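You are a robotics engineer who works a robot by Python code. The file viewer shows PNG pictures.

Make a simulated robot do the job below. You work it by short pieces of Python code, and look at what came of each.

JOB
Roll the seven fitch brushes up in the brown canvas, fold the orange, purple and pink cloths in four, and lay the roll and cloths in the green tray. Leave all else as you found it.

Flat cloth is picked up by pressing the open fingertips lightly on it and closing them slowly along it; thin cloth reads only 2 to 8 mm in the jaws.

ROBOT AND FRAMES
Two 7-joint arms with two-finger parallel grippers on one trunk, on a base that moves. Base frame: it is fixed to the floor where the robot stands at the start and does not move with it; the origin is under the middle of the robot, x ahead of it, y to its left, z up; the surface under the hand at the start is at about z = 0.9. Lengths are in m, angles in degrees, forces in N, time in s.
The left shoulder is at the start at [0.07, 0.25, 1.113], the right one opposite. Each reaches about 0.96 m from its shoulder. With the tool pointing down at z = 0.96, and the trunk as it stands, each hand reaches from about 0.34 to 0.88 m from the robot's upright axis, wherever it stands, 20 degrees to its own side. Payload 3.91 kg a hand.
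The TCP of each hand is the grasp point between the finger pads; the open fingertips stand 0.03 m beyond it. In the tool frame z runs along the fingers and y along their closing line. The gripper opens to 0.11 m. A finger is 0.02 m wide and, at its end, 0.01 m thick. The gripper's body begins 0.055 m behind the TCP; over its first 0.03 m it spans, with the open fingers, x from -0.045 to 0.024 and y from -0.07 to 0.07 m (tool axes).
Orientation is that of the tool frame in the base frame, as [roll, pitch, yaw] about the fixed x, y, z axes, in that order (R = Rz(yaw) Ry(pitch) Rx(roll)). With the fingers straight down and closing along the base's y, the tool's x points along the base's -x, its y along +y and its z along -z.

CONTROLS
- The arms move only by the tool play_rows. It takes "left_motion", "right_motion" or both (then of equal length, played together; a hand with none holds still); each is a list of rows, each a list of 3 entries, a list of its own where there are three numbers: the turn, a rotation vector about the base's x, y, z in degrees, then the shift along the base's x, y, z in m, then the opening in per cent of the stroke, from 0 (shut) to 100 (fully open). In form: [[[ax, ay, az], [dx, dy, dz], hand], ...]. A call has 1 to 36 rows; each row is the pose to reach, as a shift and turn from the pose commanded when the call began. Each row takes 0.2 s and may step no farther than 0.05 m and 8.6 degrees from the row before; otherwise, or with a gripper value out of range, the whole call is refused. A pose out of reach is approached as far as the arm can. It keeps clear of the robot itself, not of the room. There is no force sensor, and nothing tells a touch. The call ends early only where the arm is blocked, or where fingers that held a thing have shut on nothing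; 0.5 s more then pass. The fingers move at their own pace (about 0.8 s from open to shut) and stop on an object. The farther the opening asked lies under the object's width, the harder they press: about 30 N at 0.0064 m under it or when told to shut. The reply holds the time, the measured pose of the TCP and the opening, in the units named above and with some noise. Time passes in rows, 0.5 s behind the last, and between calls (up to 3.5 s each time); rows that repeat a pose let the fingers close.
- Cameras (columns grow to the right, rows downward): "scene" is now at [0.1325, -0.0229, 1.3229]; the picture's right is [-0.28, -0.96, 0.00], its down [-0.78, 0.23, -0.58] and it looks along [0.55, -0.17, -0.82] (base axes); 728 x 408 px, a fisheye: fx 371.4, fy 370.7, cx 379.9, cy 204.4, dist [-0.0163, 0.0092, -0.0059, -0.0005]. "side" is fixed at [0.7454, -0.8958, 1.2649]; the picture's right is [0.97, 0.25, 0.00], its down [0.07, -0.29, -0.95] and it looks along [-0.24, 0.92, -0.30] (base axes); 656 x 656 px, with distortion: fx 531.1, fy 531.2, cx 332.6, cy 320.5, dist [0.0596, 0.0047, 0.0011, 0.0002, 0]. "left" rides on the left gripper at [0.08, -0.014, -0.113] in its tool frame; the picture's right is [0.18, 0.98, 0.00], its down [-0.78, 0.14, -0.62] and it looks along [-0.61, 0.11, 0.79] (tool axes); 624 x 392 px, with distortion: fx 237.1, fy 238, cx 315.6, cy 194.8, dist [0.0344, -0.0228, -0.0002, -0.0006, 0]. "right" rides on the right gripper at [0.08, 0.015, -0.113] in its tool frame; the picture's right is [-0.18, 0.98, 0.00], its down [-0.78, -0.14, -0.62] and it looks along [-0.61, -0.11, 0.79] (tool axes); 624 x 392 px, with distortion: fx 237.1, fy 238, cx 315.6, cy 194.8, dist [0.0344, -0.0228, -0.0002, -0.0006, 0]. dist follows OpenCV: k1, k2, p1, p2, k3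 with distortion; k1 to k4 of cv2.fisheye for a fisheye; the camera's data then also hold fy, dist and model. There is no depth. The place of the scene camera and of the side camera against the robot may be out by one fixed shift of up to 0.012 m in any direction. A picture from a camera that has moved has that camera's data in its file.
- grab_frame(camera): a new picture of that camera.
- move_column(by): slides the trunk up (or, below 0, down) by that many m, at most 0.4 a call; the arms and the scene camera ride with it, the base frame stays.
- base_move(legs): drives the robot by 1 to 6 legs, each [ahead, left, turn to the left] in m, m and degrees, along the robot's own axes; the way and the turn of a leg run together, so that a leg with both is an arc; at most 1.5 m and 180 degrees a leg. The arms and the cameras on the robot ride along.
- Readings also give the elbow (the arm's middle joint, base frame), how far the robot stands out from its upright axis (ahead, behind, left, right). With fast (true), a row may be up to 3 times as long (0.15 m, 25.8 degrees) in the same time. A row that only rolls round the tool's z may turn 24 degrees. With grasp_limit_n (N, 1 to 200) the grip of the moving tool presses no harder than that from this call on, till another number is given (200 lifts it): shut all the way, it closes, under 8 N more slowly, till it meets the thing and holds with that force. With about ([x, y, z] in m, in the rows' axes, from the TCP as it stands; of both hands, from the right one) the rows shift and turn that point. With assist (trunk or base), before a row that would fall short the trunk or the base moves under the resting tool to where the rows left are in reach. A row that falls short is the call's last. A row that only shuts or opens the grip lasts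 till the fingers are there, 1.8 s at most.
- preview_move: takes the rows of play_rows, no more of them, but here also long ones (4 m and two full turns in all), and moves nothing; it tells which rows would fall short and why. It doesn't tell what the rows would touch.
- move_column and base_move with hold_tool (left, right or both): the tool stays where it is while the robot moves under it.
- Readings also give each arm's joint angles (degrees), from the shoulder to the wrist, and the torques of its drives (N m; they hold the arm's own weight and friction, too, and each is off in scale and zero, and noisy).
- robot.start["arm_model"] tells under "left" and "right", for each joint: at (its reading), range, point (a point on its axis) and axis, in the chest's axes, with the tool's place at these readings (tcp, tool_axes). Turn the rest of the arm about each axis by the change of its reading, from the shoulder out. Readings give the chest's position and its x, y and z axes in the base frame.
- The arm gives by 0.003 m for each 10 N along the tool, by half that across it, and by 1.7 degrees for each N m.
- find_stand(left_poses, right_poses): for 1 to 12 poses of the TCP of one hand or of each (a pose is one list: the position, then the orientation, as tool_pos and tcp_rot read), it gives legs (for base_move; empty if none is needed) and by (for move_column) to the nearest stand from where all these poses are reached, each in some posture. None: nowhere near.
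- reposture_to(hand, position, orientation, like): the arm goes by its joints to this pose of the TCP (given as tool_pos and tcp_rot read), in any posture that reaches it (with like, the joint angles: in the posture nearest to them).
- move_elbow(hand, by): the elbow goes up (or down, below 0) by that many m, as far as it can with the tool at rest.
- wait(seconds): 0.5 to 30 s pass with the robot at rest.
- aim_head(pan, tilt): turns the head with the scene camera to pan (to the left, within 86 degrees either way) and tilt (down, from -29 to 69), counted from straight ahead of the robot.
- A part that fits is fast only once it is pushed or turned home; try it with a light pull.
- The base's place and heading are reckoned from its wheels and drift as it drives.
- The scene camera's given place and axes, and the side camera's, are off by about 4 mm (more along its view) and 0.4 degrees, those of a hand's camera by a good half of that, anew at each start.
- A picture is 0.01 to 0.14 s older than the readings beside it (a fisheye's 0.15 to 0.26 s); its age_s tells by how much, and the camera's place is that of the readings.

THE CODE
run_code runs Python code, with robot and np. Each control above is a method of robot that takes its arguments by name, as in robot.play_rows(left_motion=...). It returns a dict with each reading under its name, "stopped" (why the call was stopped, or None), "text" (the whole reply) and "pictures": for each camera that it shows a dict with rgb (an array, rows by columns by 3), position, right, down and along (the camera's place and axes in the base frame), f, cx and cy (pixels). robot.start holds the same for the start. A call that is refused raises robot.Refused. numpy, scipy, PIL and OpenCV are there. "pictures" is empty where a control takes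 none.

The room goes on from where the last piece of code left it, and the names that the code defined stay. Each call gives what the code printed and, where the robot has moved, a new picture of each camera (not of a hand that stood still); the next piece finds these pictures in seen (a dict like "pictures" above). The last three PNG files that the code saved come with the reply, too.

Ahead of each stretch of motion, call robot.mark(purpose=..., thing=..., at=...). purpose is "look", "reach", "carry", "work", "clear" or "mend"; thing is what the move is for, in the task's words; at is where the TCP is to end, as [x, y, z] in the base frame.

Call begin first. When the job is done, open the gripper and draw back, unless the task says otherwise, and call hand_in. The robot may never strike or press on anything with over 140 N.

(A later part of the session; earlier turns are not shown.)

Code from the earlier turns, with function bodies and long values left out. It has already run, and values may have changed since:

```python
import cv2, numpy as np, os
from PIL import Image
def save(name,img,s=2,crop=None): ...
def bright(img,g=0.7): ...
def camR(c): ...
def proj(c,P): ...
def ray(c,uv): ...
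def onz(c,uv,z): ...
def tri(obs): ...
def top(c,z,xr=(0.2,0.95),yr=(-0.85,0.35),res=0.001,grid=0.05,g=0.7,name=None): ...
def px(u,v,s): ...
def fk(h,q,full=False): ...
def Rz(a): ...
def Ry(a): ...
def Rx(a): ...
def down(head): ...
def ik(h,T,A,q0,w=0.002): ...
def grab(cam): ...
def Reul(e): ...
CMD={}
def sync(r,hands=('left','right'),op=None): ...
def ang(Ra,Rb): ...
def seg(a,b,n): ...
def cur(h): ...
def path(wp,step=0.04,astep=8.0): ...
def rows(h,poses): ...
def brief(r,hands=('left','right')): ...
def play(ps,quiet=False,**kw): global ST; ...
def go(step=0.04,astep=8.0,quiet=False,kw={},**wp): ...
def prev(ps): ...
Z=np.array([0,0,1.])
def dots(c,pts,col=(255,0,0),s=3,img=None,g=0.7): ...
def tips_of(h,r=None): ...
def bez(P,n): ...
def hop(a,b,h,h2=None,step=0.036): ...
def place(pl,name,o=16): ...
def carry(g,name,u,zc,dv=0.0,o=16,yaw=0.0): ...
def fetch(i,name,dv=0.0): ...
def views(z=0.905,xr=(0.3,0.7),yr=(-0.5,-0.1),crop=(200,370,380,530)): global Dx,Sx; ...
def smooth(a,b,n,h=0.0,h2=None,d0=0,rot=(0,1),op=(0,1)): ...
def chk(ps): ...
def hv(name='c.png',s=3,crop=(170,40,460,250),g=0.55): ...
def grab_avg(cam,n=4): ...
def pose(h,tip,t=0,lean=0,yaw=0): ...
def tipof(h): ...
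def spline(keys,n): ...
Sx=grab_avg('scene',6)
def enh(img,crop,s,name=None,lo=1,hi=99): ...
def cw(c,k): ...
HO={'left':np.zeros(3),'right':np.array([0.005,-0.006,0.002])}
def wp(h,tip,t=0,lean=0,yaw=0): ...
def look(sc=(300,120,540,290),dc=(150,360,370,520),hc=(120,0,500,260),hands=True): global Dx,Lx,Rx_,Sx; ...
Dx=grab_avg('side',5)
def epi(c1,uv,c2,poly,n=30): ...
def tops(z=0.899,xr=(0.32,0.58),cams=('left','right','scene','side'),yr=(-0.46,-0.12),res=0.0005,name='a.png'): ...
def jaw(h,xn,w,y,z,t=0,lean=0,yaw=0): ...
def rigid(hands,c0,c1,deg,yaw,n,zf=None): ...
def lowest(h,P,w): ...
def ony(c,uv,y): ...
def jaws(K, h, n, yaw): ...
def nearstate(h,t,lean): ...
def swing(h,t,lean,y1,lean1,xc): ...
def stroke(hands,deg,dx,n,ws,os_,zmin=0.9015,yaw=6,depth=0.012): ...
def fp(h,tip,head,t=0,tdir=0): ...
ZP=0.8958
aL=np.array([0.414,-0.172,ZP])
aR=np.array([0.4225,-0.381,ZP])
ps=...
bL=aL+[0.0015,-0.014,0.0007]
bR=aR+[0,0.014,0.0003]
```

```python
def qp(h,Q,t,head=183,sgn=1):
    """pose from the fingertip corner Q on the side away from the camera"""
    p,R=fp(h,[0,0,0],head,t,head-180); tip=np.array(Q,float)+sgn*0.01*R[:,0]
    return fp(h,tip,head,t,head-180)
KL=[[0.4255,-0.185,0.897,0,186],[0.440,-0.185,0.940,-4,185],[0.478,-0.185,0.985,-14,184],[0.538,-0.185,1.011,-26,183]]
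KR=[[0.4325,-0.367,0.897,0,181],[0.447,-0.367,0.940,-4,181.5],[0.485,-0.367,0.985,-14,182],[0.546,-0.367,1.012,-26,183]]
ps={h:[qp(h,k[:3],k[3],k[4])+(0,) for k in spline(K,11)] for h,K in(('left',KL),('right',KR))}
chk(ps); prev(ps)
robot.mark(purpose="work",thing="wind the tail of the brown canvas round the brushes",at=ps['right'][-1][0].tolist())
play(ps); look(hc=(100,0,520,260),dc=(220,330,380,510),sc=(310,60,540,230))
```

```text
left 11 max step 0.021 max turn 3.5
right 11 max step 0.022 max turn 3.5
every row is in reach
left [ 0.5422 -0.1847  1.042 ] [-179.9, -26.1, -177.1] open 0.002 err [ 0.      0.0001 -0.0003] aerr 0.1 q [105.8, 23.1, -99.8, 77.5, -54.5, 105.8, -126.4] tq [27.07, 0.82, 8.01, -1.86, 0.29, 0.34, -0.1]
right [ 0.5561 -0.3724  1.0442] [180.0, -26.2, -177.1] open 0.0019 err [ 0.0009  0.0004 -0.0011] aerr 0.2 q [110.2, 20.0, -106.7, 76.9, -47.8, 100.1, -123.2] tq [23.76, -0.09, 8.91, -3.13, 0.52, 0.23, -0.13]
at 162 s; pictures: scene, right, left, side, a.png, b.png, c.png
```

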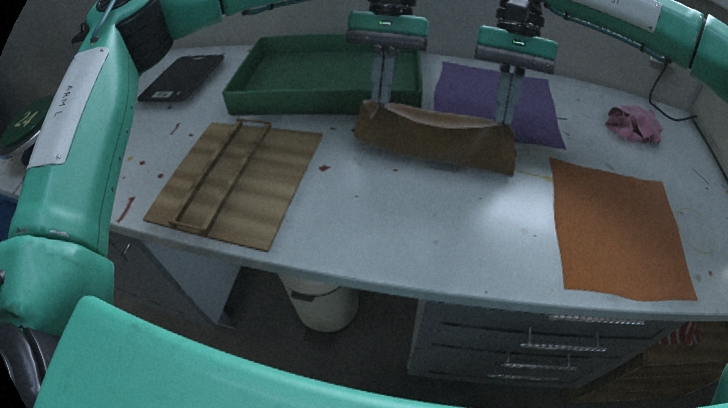

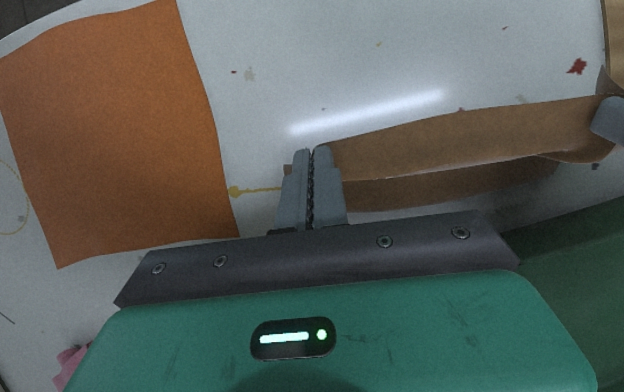

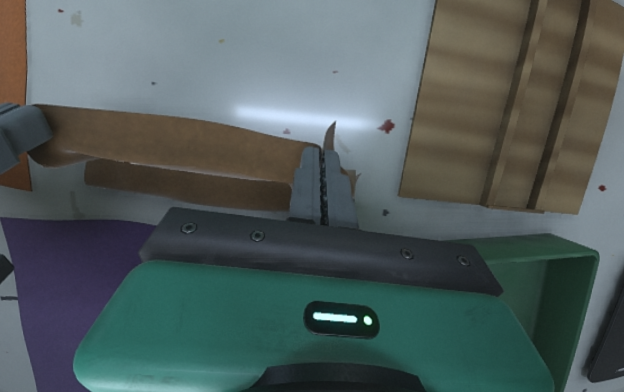

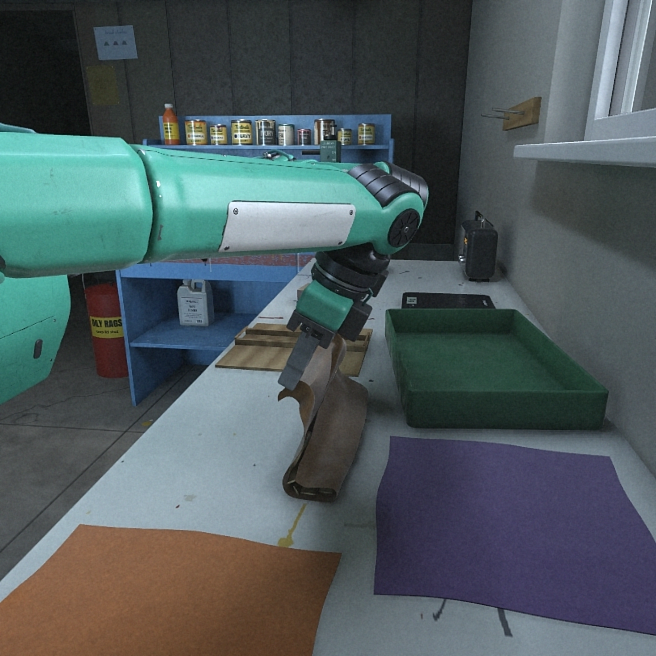

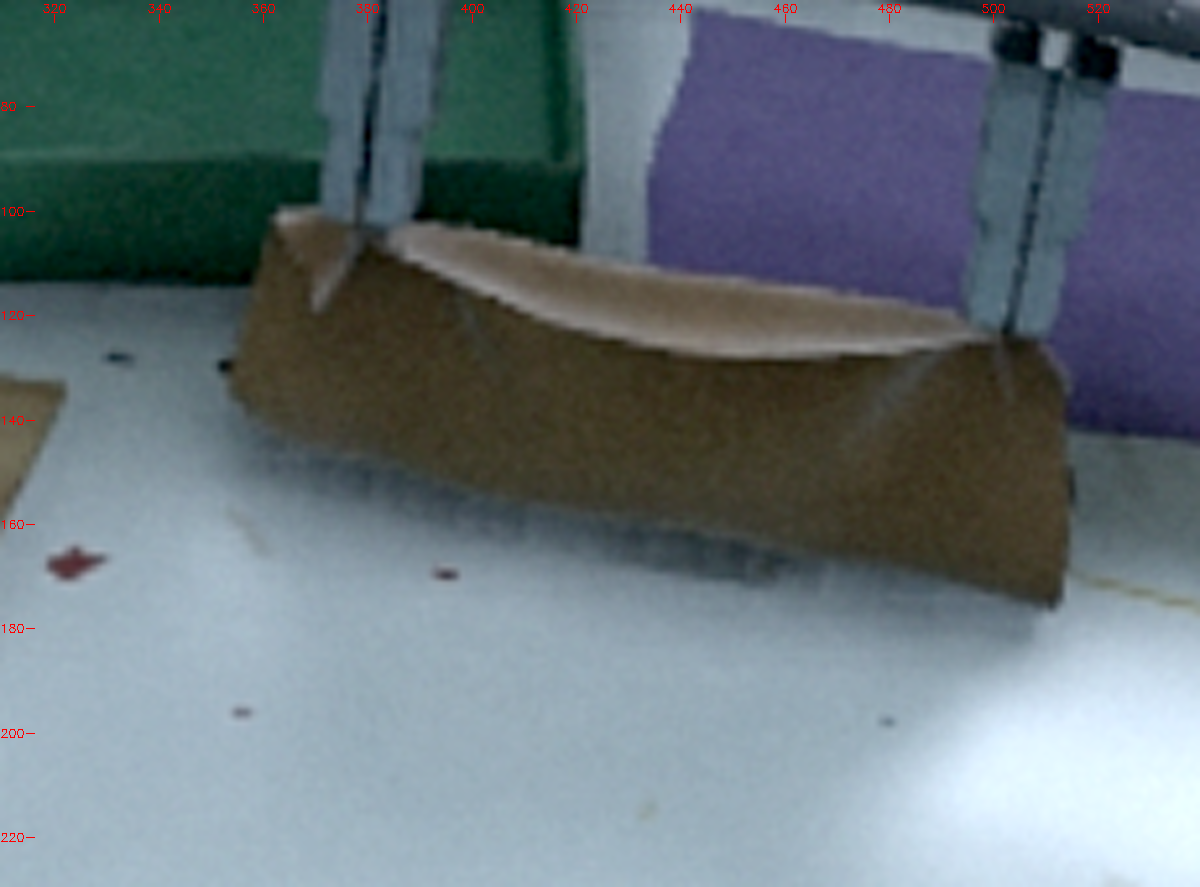

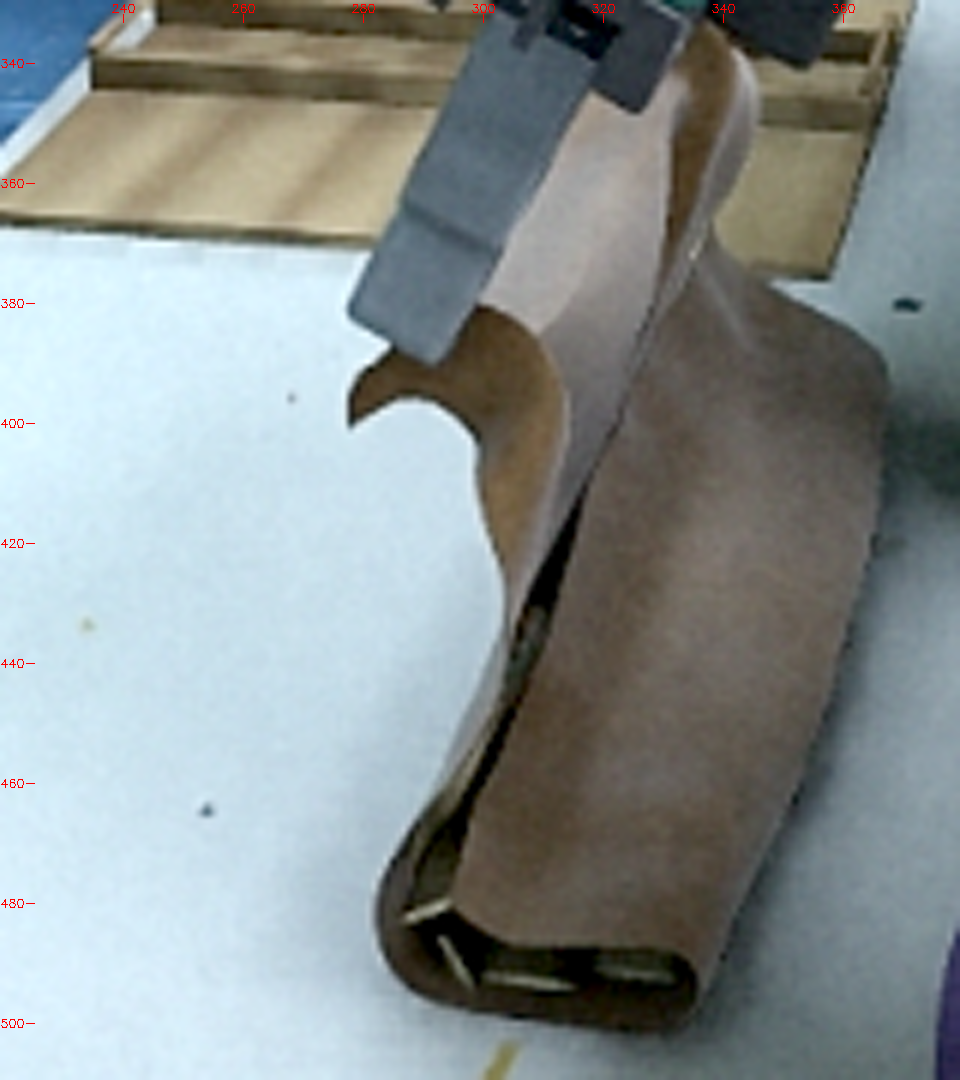

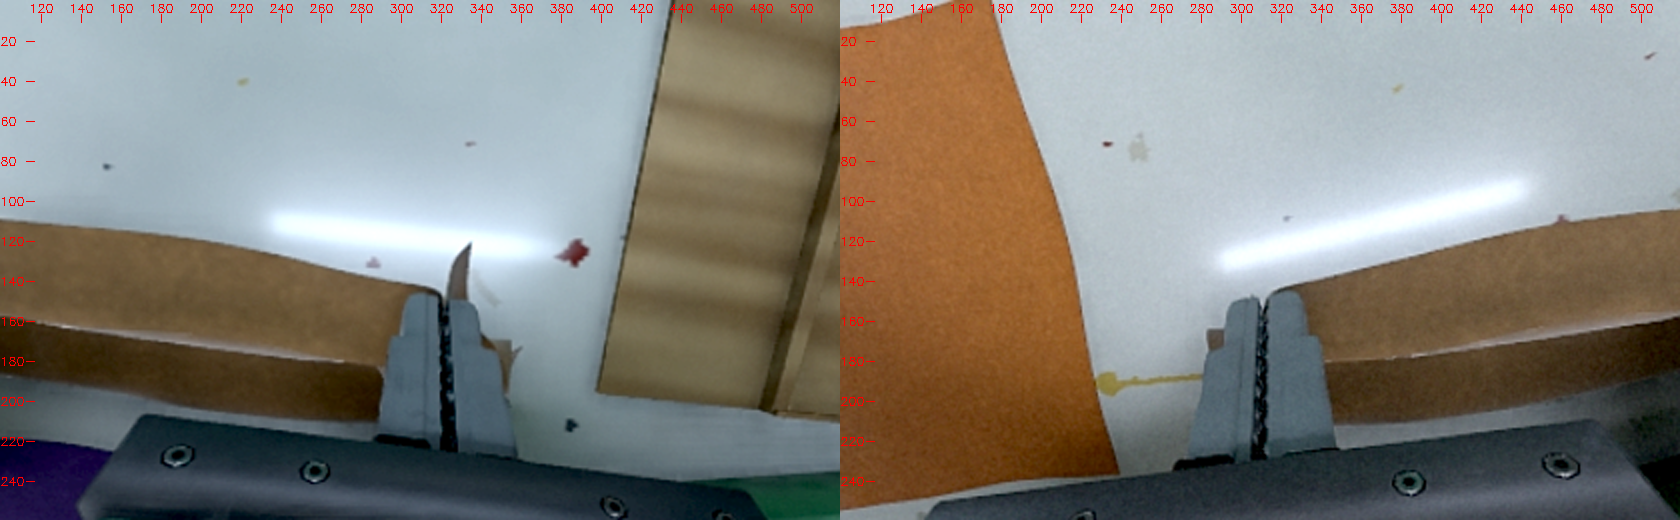

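```python
d=cw(Dx,'side')
print([onz(d,uv,0.905).round(4) for uv in[(283,484),(336,492),(352,460),(362,425),(368,392)]])
for T in(-45,-55,-65):
    KL=[[0.538,-0.185,1.011,-26,183],[0.578,-0.185,0.997,(-26+T)/2-5,183],[0.612,-0.185,0.966,T,183]]
    KR=[[0.546,-0.367,1.012,-26,183],[0.590,-0.367,0.997,(-26+T)/2-5,183],[0.626,-0.367,0.963,T,183]]
    ps={h:[qp(h,k[:3],k[3],k[4])+(0,) for k in spline(K,8)] for h,K in(('left',KL),('right',KR))}
    print(T,lowest('left',ps['left'][-1],0.002)); prev(ps)
```

```text
[array([ 0.5403, -0.4027,  0.905 ]), array([ 0.6021, -0.4023,  0.905 ]), array([ 0.6056, -0.3354,  0.905 ]), array([ 0.6003, -0.2463,  0.905 ]), array([ 0.5886, -0.1393,  0.905 ])]
-45 [0.966, 1.0014]
left hand would fall short: row 7, 8 (row 7: joint 3, 6 at its end (1 is at the shoulder); short by 0.013 m and 1.0 degrees; the last pose is in reach with the trunk moved by 0.1 m; with assist the robot looks for a place from which the rows are in reach)
right hand would fall short: row 7, 8 (row 7: joint 3, 6 at its end (1 is at the shoulder); short by 0.008 m and 1.0 degrees; the last pose is in reach with the trunk moved by 0.1 m; with assist the robot looks for a place from which the rows are in reach)
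-55 [0.966, 0.9861]
left hand would fall short: row 5, 6, 7, 8 (row 5: joint 3, 6 at its end (1 is at the shoulder); short by 0.012 m and 3.0 degrees; no clear posture reaches the last pose from here; it does with the base 0.1 m ahead and 0.0 to the left; it does with the tool turned by [2.0, -30.0, 0.0] degrees about the base axes; with assist the robot looks for a place from which the rows are in reach)
right hand would fall short: row 5, 6, 7, 8 (row 5: joint 3, 6 at its end (1 is at the shoulder); short by 0.01 m and 2.0 degrees; no clear posture reaches the last pose from here; it does with the base 0.1 m ahead and 0.0 to the left; it does with the tool turned by [13.0, -21.0, -17.0] degrees about the base axes; with assist the robot looks for a place from which the rows are in reach)
-65 [0.966, 0.9702]
left hand would fall short: row 4, 5, 6, 7, 8 (row 4: joint 3, 6 at its end (1 is at the shoulder); short by 0.011 m and 4.0 degrees; no clear posture reaches the last pose from here; it does with the base 0.2 m ahead and 0.0 to the left; with assist the robot looks for a place from which the rows are in reach)
right hand would fall short: row 4, 5, 6, 7, 8 (row 4: joint 3, 6 at its end (1 is at the shoulder); short by 0.009 m and 3.0 degrees; no clear posture reaches the last pose from here; it does with the base 0.2 m ahead and 0.0 to the left; with assist the robot looks for a place from which the rows are in reach)
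at 162 s; pictures: scene, side
```

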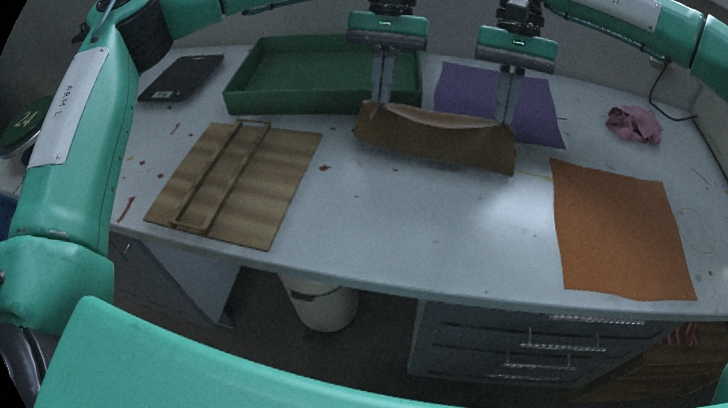

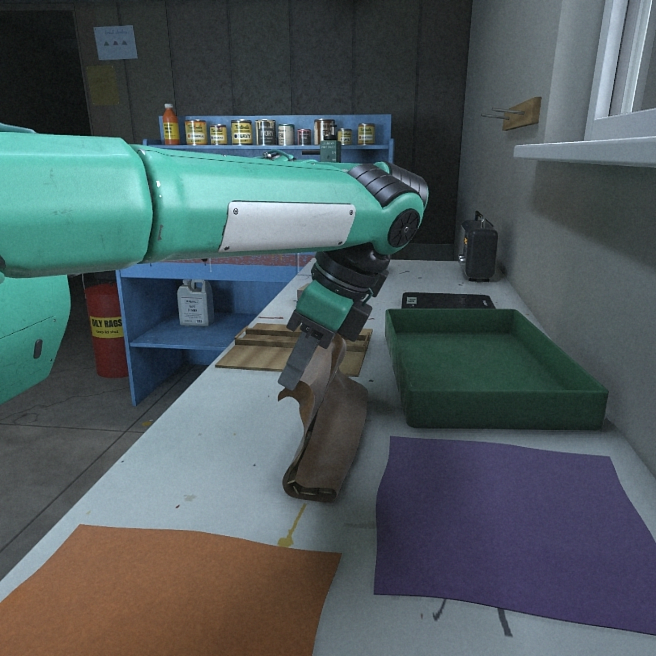

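```python
robot.mark(purpose="work",thing="wind the tail of the brown canvas round the brushes",at=qp('right',[0.628,-0.367,0.958],-45)[0].tolist())
r=robot.move_column(by=0.13,hold_tool='both'); ST=r; brief(r); sync(r)
for T in(-50,-47,-44,-41):
    KL=[[0.538,-0.185,1.011,-26,183],[0.580,-0.185,0.996,(-26+T)/2-3,183],[0.617,-0.185,0.958,T,183]]
    KR=[[0.546,-0.367,1.012,-26,183],[0.590,-0.367,0.997,(-26+T)/2-3,183],[0.628,-0.367,0.957,T,183]]
    ps={h:[qp(h,k[:3],k[3],k[4])+(0,) for k in spline(K,8)] for h,K in(('left',KL),('right',KR))}
    print(T,lowest('left',ps['left'][-1],0.002))
    if 'every row' in prev(ps)['text']: break
play(ps); TT=T
look(hc=(100,0,520,260),dc=(250,350,420,520),sc=(310,90,540,230))
```

```text
left [ 0.5427 -0.1848  1.0416] [-179.9, -26.2, -177.1] open 0.002 err [ 0.0005 -0.     -0.0007] aerr 0.2 q [96.3, 23.3, -104.1, 79.4, -61.7, 95.8, -128.6] tq [27.93, 0.67, 8.47, -0.32, 0.43, 0.4, 0.02]
right [ 0.556  -0.3726  1.0443] [-179.9, -26.2, -177.1] open 0.0019 err [ 0.0008  0.0002 -0.001 ] aerr 0.2 q [100.9, 19.9, -111.1, 79.1, -54.6, 89.8, -124.9] tq [25.06, 0.57, 9.3, -1.93, 0.56, 0.29, -0.08]
-50 [0.958, 0.9858]
left hand would fall short: row 7, 8 (row 7: joint 3, 6 at its end (1 is at the shoulder); short by 0.008 m and 1.0 degrees; no clear posture reaches the last pose from here; it does with the base 0.1 m ahead and 0.0 to the left; it does with the tool turned by [2.0, -30.0, 0.0] degrees about the base axes; with assist the robot looks for a place from which the rows are in reach)
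right hand would fall short: row 7, 8 (row 7: joint 3, 6 at its end (1 is at the shoulder); short by 0.005 m and 1.0 degrees; no clear posture reaches the last pose from here; it does with the base 0.1 m ahead and 0.0 to the left; it does with the tool turned by [15.0, -20.0, -16.0] degrees about the base axes; with assist the robot looks for a place from which the rows are in reach)
-47 [0.958, 0.9904]
left hand would fall short: row 8 (row 8: joint 3, 6 at its end (1 is at the shoulder); short by 0.012 m and 1.0 degrees; no clear posture reaches the last pose from here; it does with the base 0.1 m ahead and 0.0 to the left; it does with the tool turned by [2.0, -30.0, 0.0] degrees about the base axes; with assist the robot looks for a place from which the rows are in reach)
right hand would fall short: row 8 (row 8: joint 3, 6 at its end (1 is at the shoulder); short by 0.009 m and 1.0 degrees; no clear posture reaches the last pose from here; it does with the base 0.1 m ahead and 0.0 to the left; it does with the tool turned by [16.0, -20.0, -16.0] degrees about the base axes; with assist the robot looks for a place from which the rows are in reach)
-44 [0.958, 0.9948]
every row is in reach
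left [ 0.6333 -0.1847  0.9868] [179.6, -43.7, -176.6] open 0.002 err [ 0.0027 -0.0004  0.0003] aerr 0.4 q [89.8, -5.4, -142.7, 22.4, -26.9, 113.8, -161.9] tq [31.07, 1.02, 1.43, -5.19, 0.11, 0.85, 0.05]
right [ 0.6485 -0.3715  0.9874] [179.9, -43.8, -177.0] open 0.0019 err [ 0.0019  0.0008 -0.0001] aerr 0.2 q [87.7, -2.1, -123.4, 24.4, -40.9, 114.0, -153.0] tq [27.48, 0.7, 3.87, -3.99, 0.35, 0.72, -0.03]
at 167 s; pictures: scene, right, left, side, a.png, b.png, c.png
```

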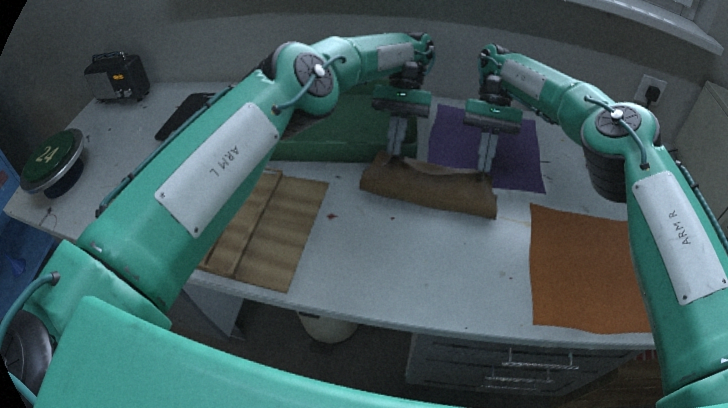

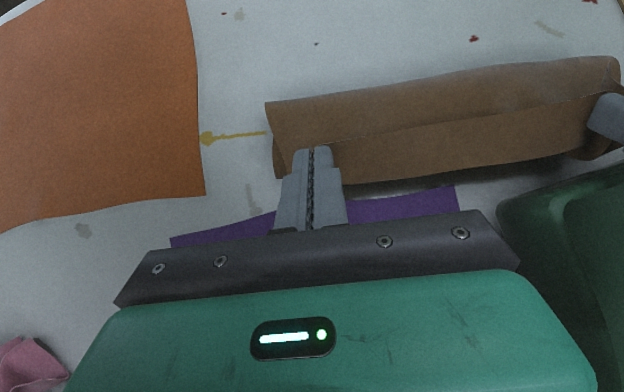

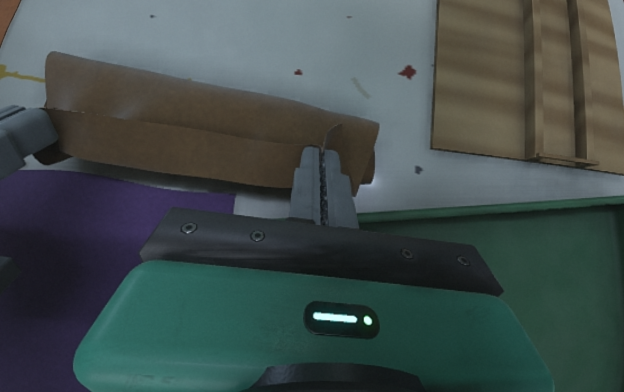

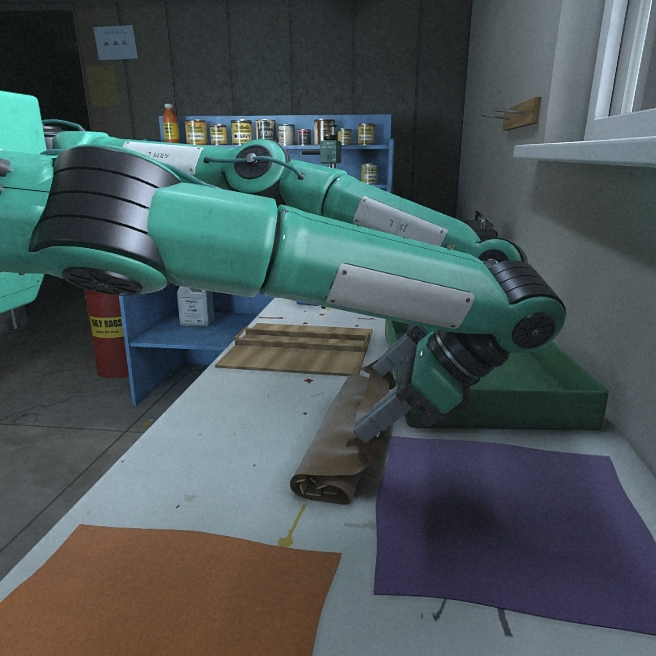

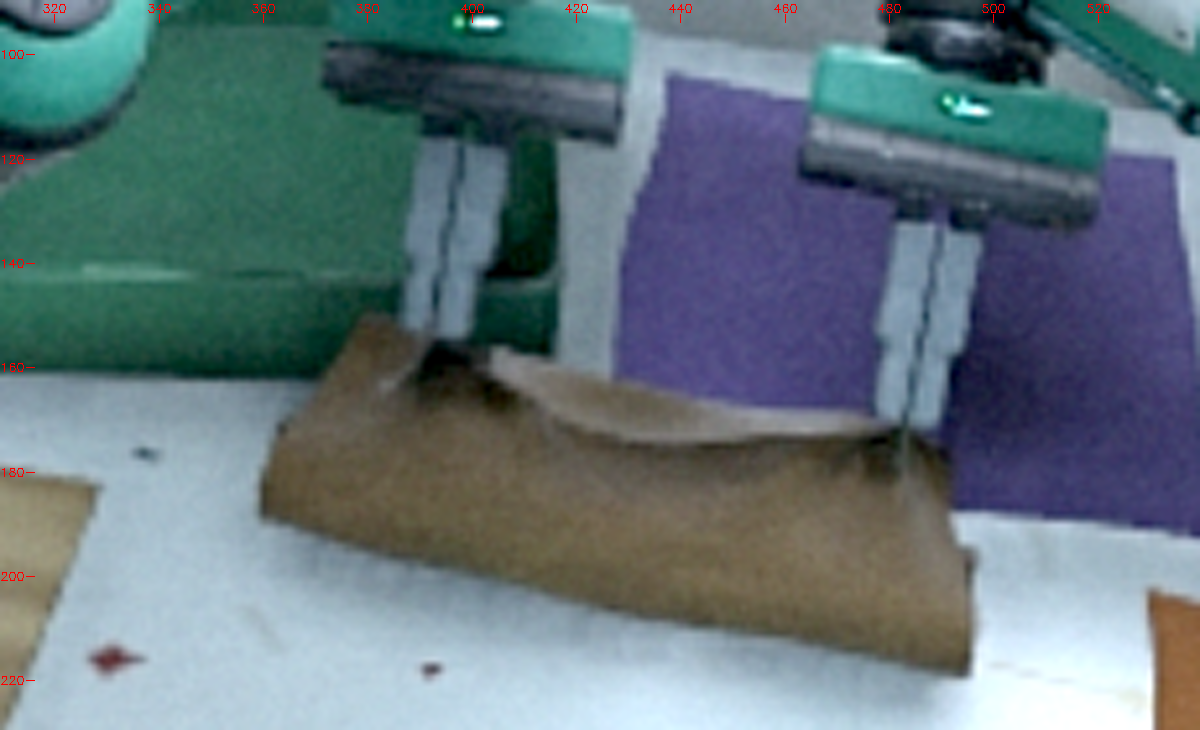

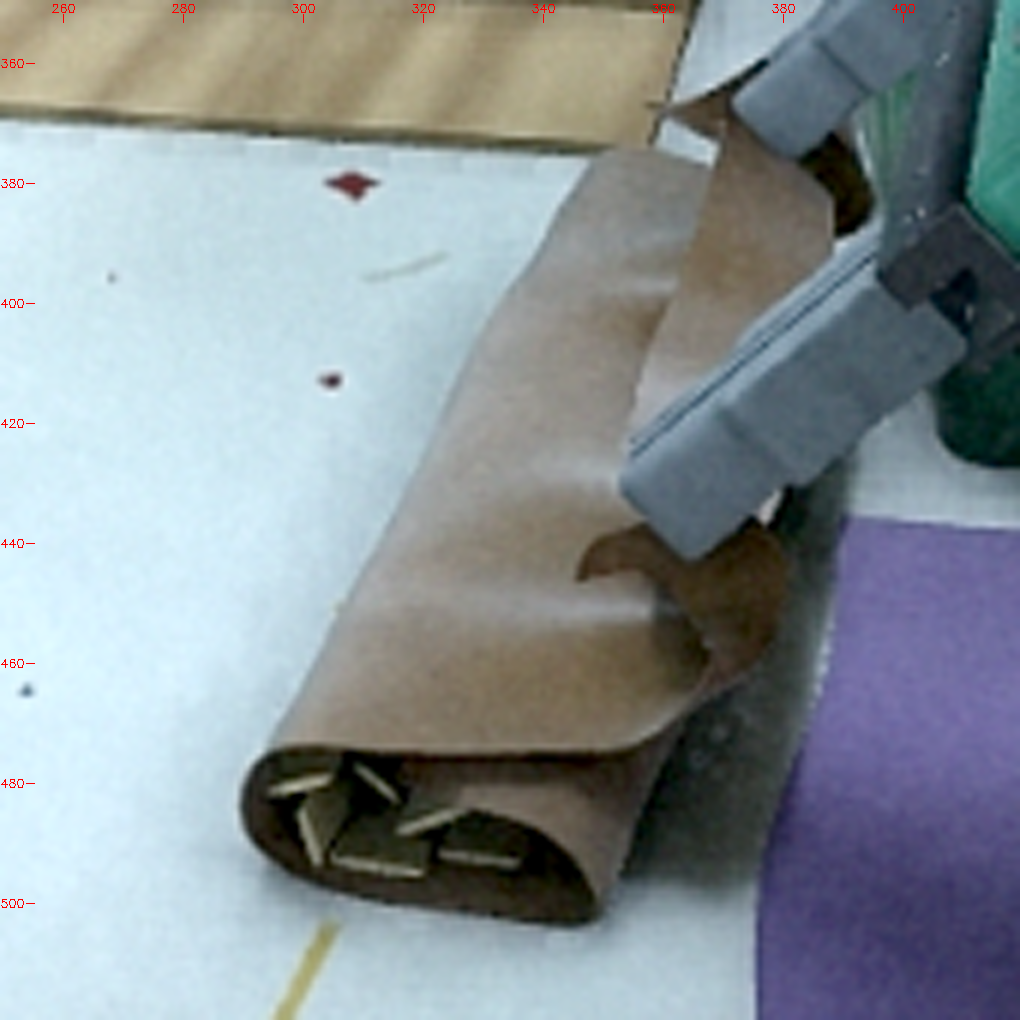

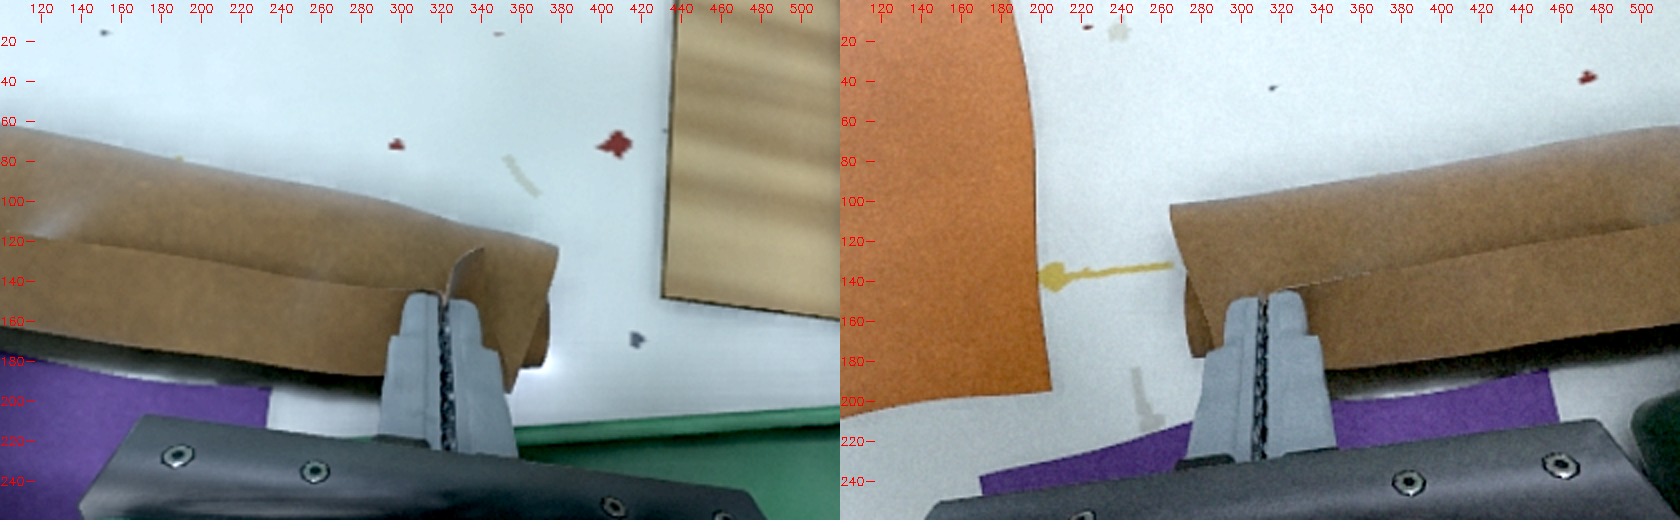

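```python
robot.mark(purpose="clear",thing="tail of the brown canvas",at=qp('right',[0.612,-0.385,0.995],-26)[0].tolist())
KL=[[0.617,-0.185,0.958,-44,183,0],[0.618,-0.178,0.958,-43,183,20],[0.618,-0.170,0.966,-40,183,30],[0.602,-0.168,0.995,-26,183,34]]
KR=[[0.628,-0.367,0.957,-44,183,0],[0.629,-0.374,0.957,-43,183,20],[0.629,-0.382,0.965,-40,183,30],[0.612,-0.385,0.995,-26,183,34]]
ps={h:[qp(h,k[:3],k[3],k[4])+(k[5],) for k in spline(K,9)] for h,K in(('left',KL),('right',KR))}
chk(ps); prev(ps); play(ps)
look(hc=(100,0,520,260),dc=(250,350,420,520),sc=(330,120,520,240))
```

```text
left 9 max step 0.017 max turn 6.2
right 9 max step 0.018 max turn 6.2
every row is in reach
left [ 0.6054 -0.1684  1.0273] [179.7, -25.7, -177.0] open 0.0369 err [-0.0008 -0.0006  0.001 ] aerr 0.4 q [102.4, 13.8, -122.7, 62.4, -49.1, 91.2, -144.2] tq [29.03, 0.08, 5.02, -3.12, 0.23, 0.39, 0.01]
right [ 0.6202 -0.3905  1.029 ] [-179.8, -25.8, -176.8] open 0.0369 err [-0.001   0.0003  0.0007] aerr 0.4 q [103.1, 13.5, -123.4, 63.7, -46.4, 89.1, -139.4] tq [25.69, 0.09, 8.02, -3.04, 0.5, 0.41, -0.08]
at 169 s; pictures: scene, right, left, side, a.png, b.png, c.png
```

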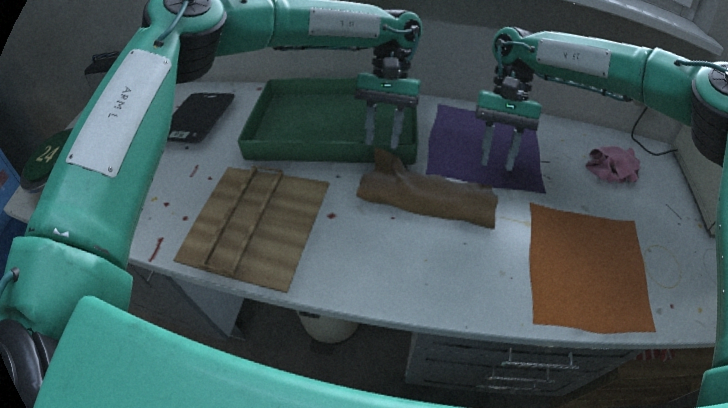

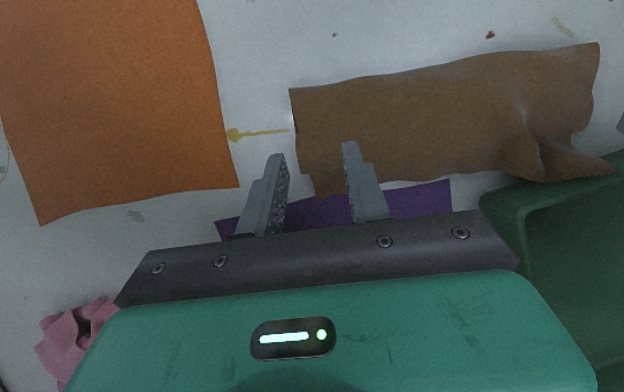

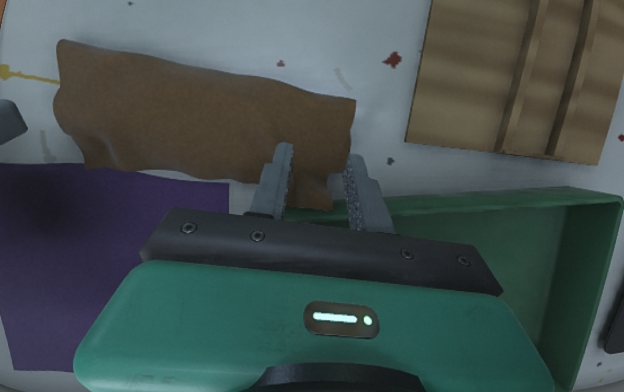

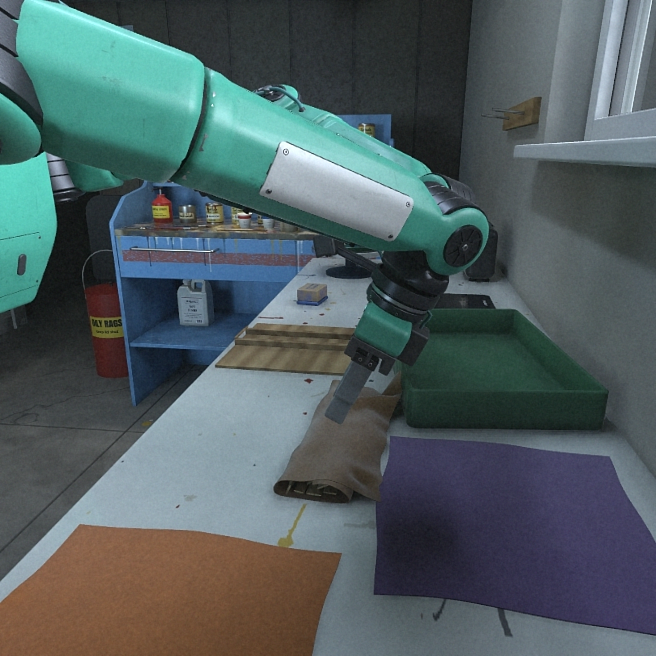

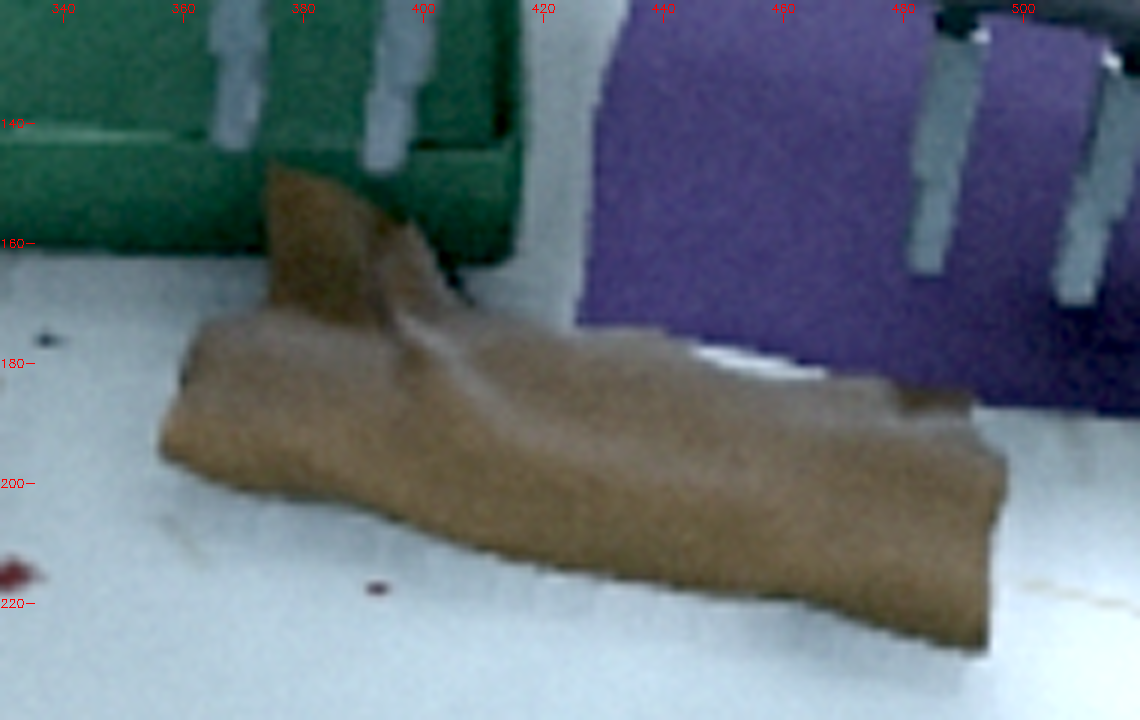

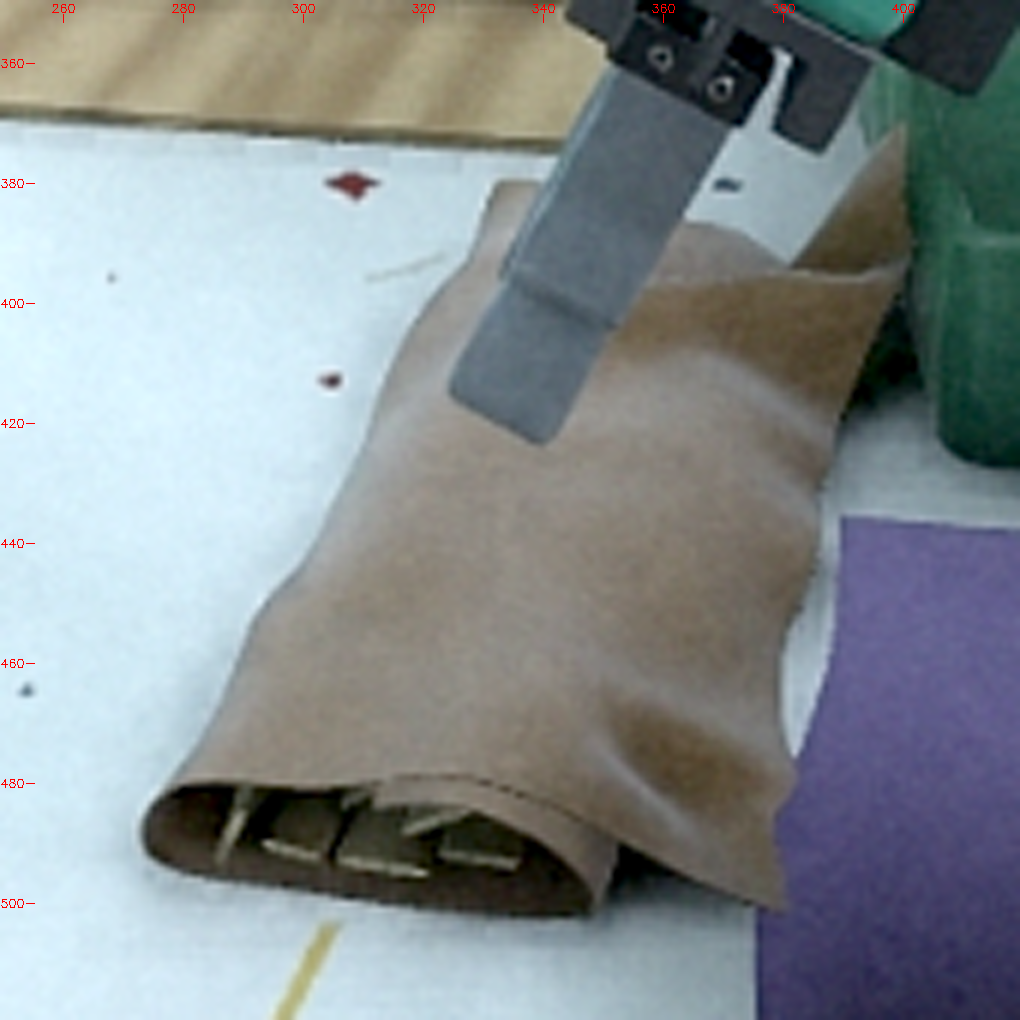

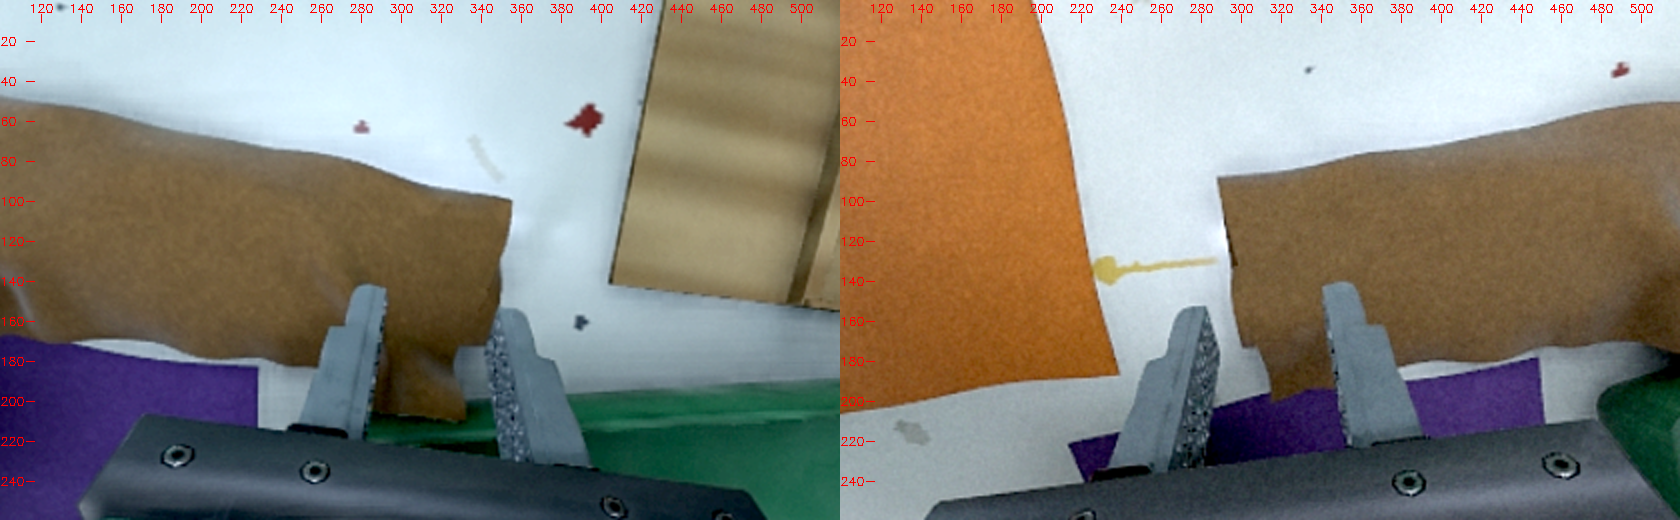

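```python
import inspect
look()
```

```text
at 169 s; pictures: a.png, b.png, c.png
```

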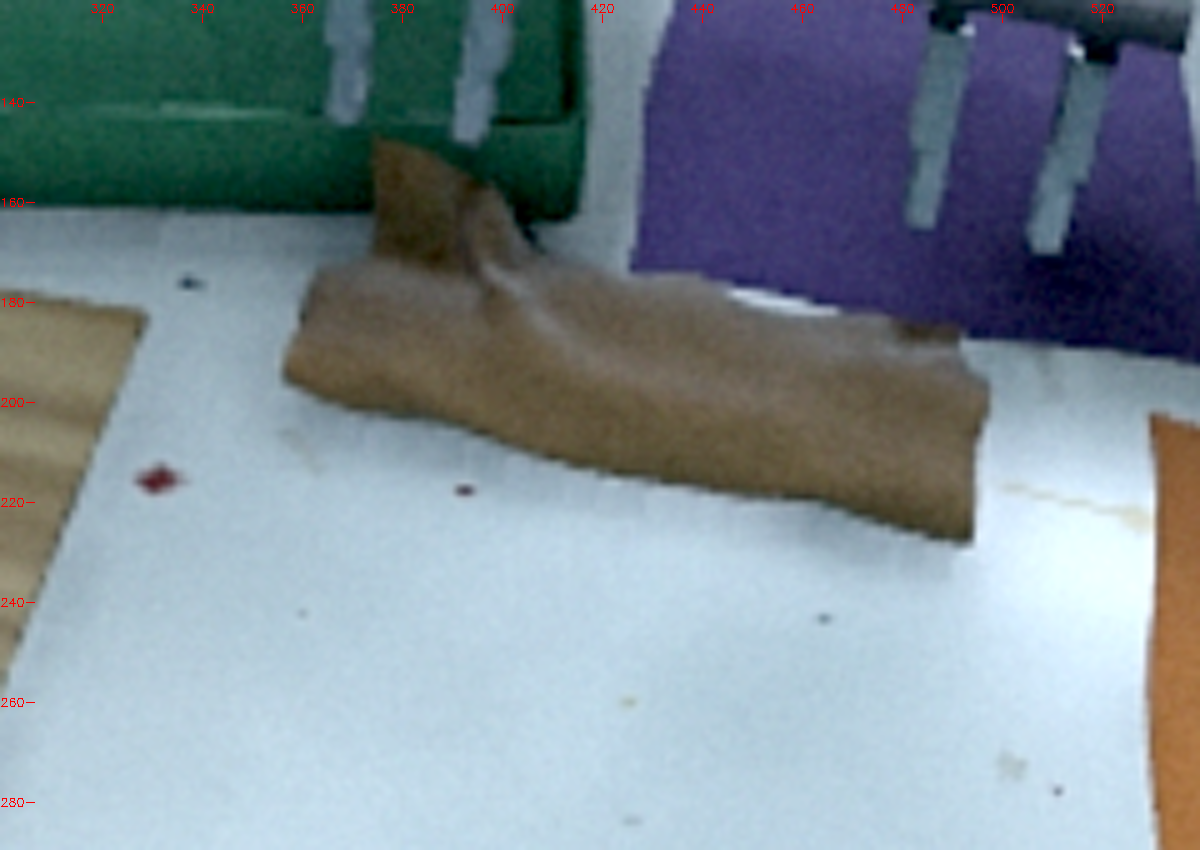

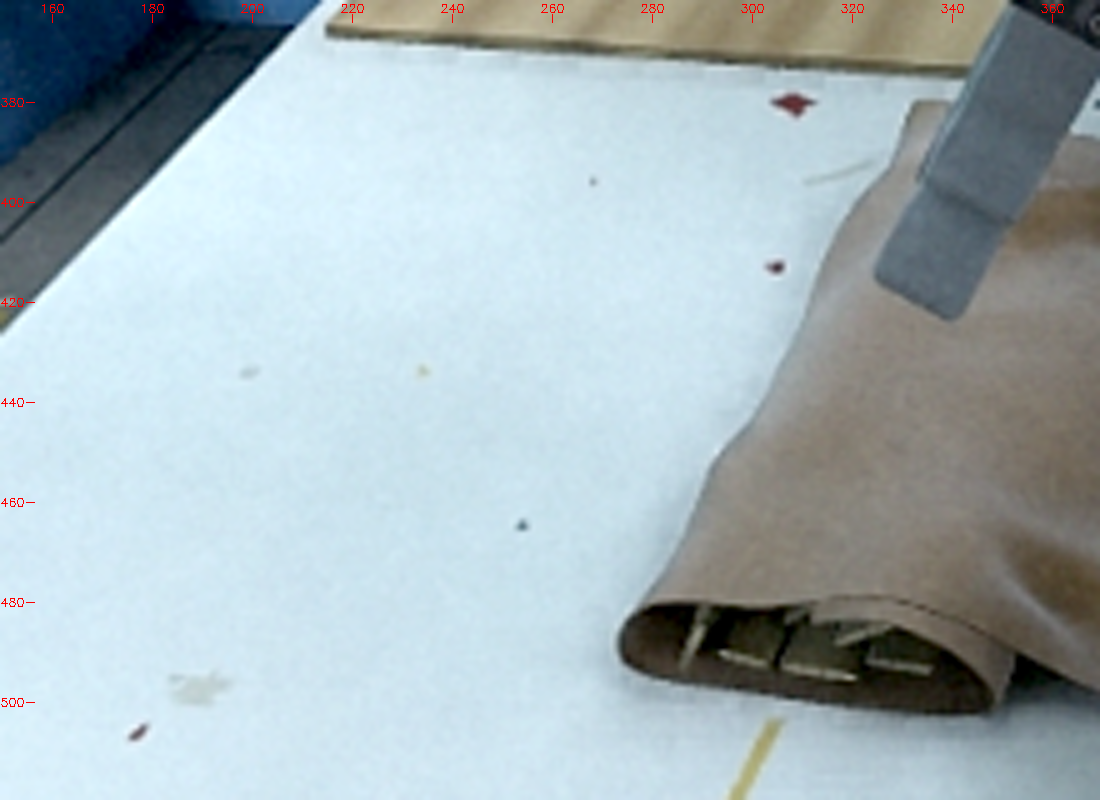

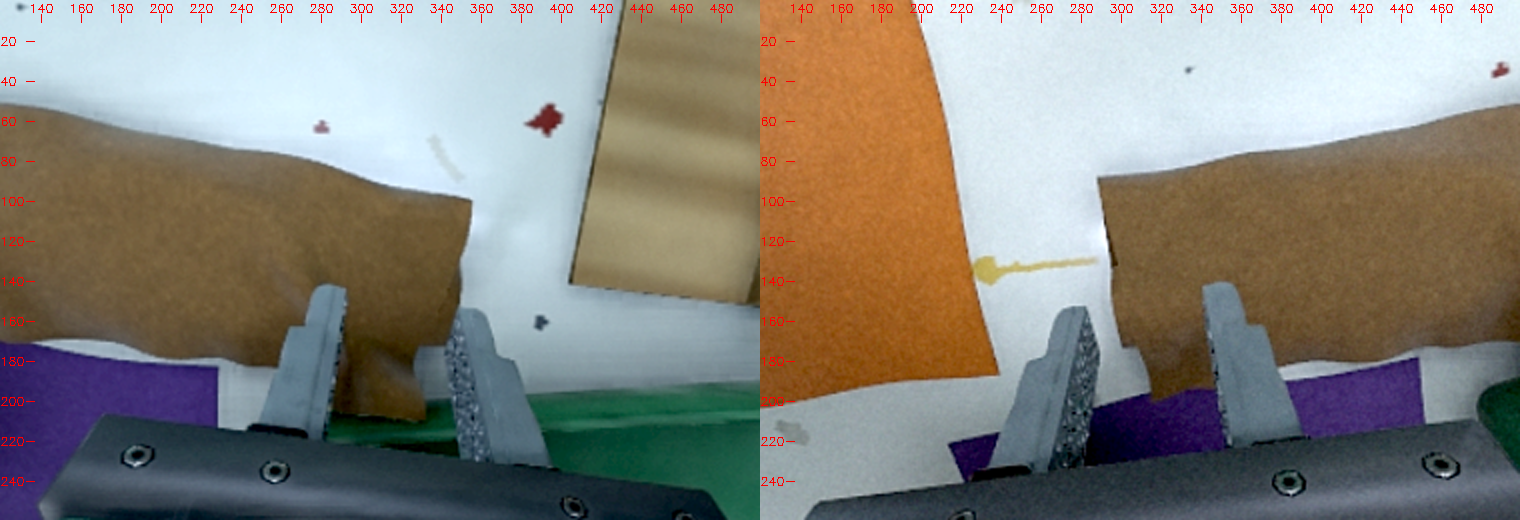

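```python
look(dc=(240,350,420,530))
tops(z=0.905,xr=(0.48,0.72),yr=(-0.46,-0.09),name='a.png')
Image.fromarray(np.hstack([cv2.resize(bright(Sx['rgb'],0.7),None,fx=1.2,fy=1.2)[:489],cv2.resize(bright(Dx['rgb'],0.7),(489,489))])).save('c.png')
print(CMD)
```

```text
{'left': {'p': array([ 0.6062, -0.1678,  1.0263]), 'R': array([[-0.8976, -0.0523, -0.4378],
       [-0.047 ,  0.9986, -0.0229],
       [ 0.4384, -0.    , -0.8988]]), 'o': np.float64(34.0)}, 'right': {'p': array([ 0.6212, -0.3908,  1.0283]), 'R': array([[-0.8976, -0.0523, -0.4378],
       [-0.047 ,  0.9986, -0.0229],
       [ 0.4384, -0.    , -0.8988]]), 'o': np.float64(34.0)}}
at 169 s; pictures: b.png, a.png, c.png
```

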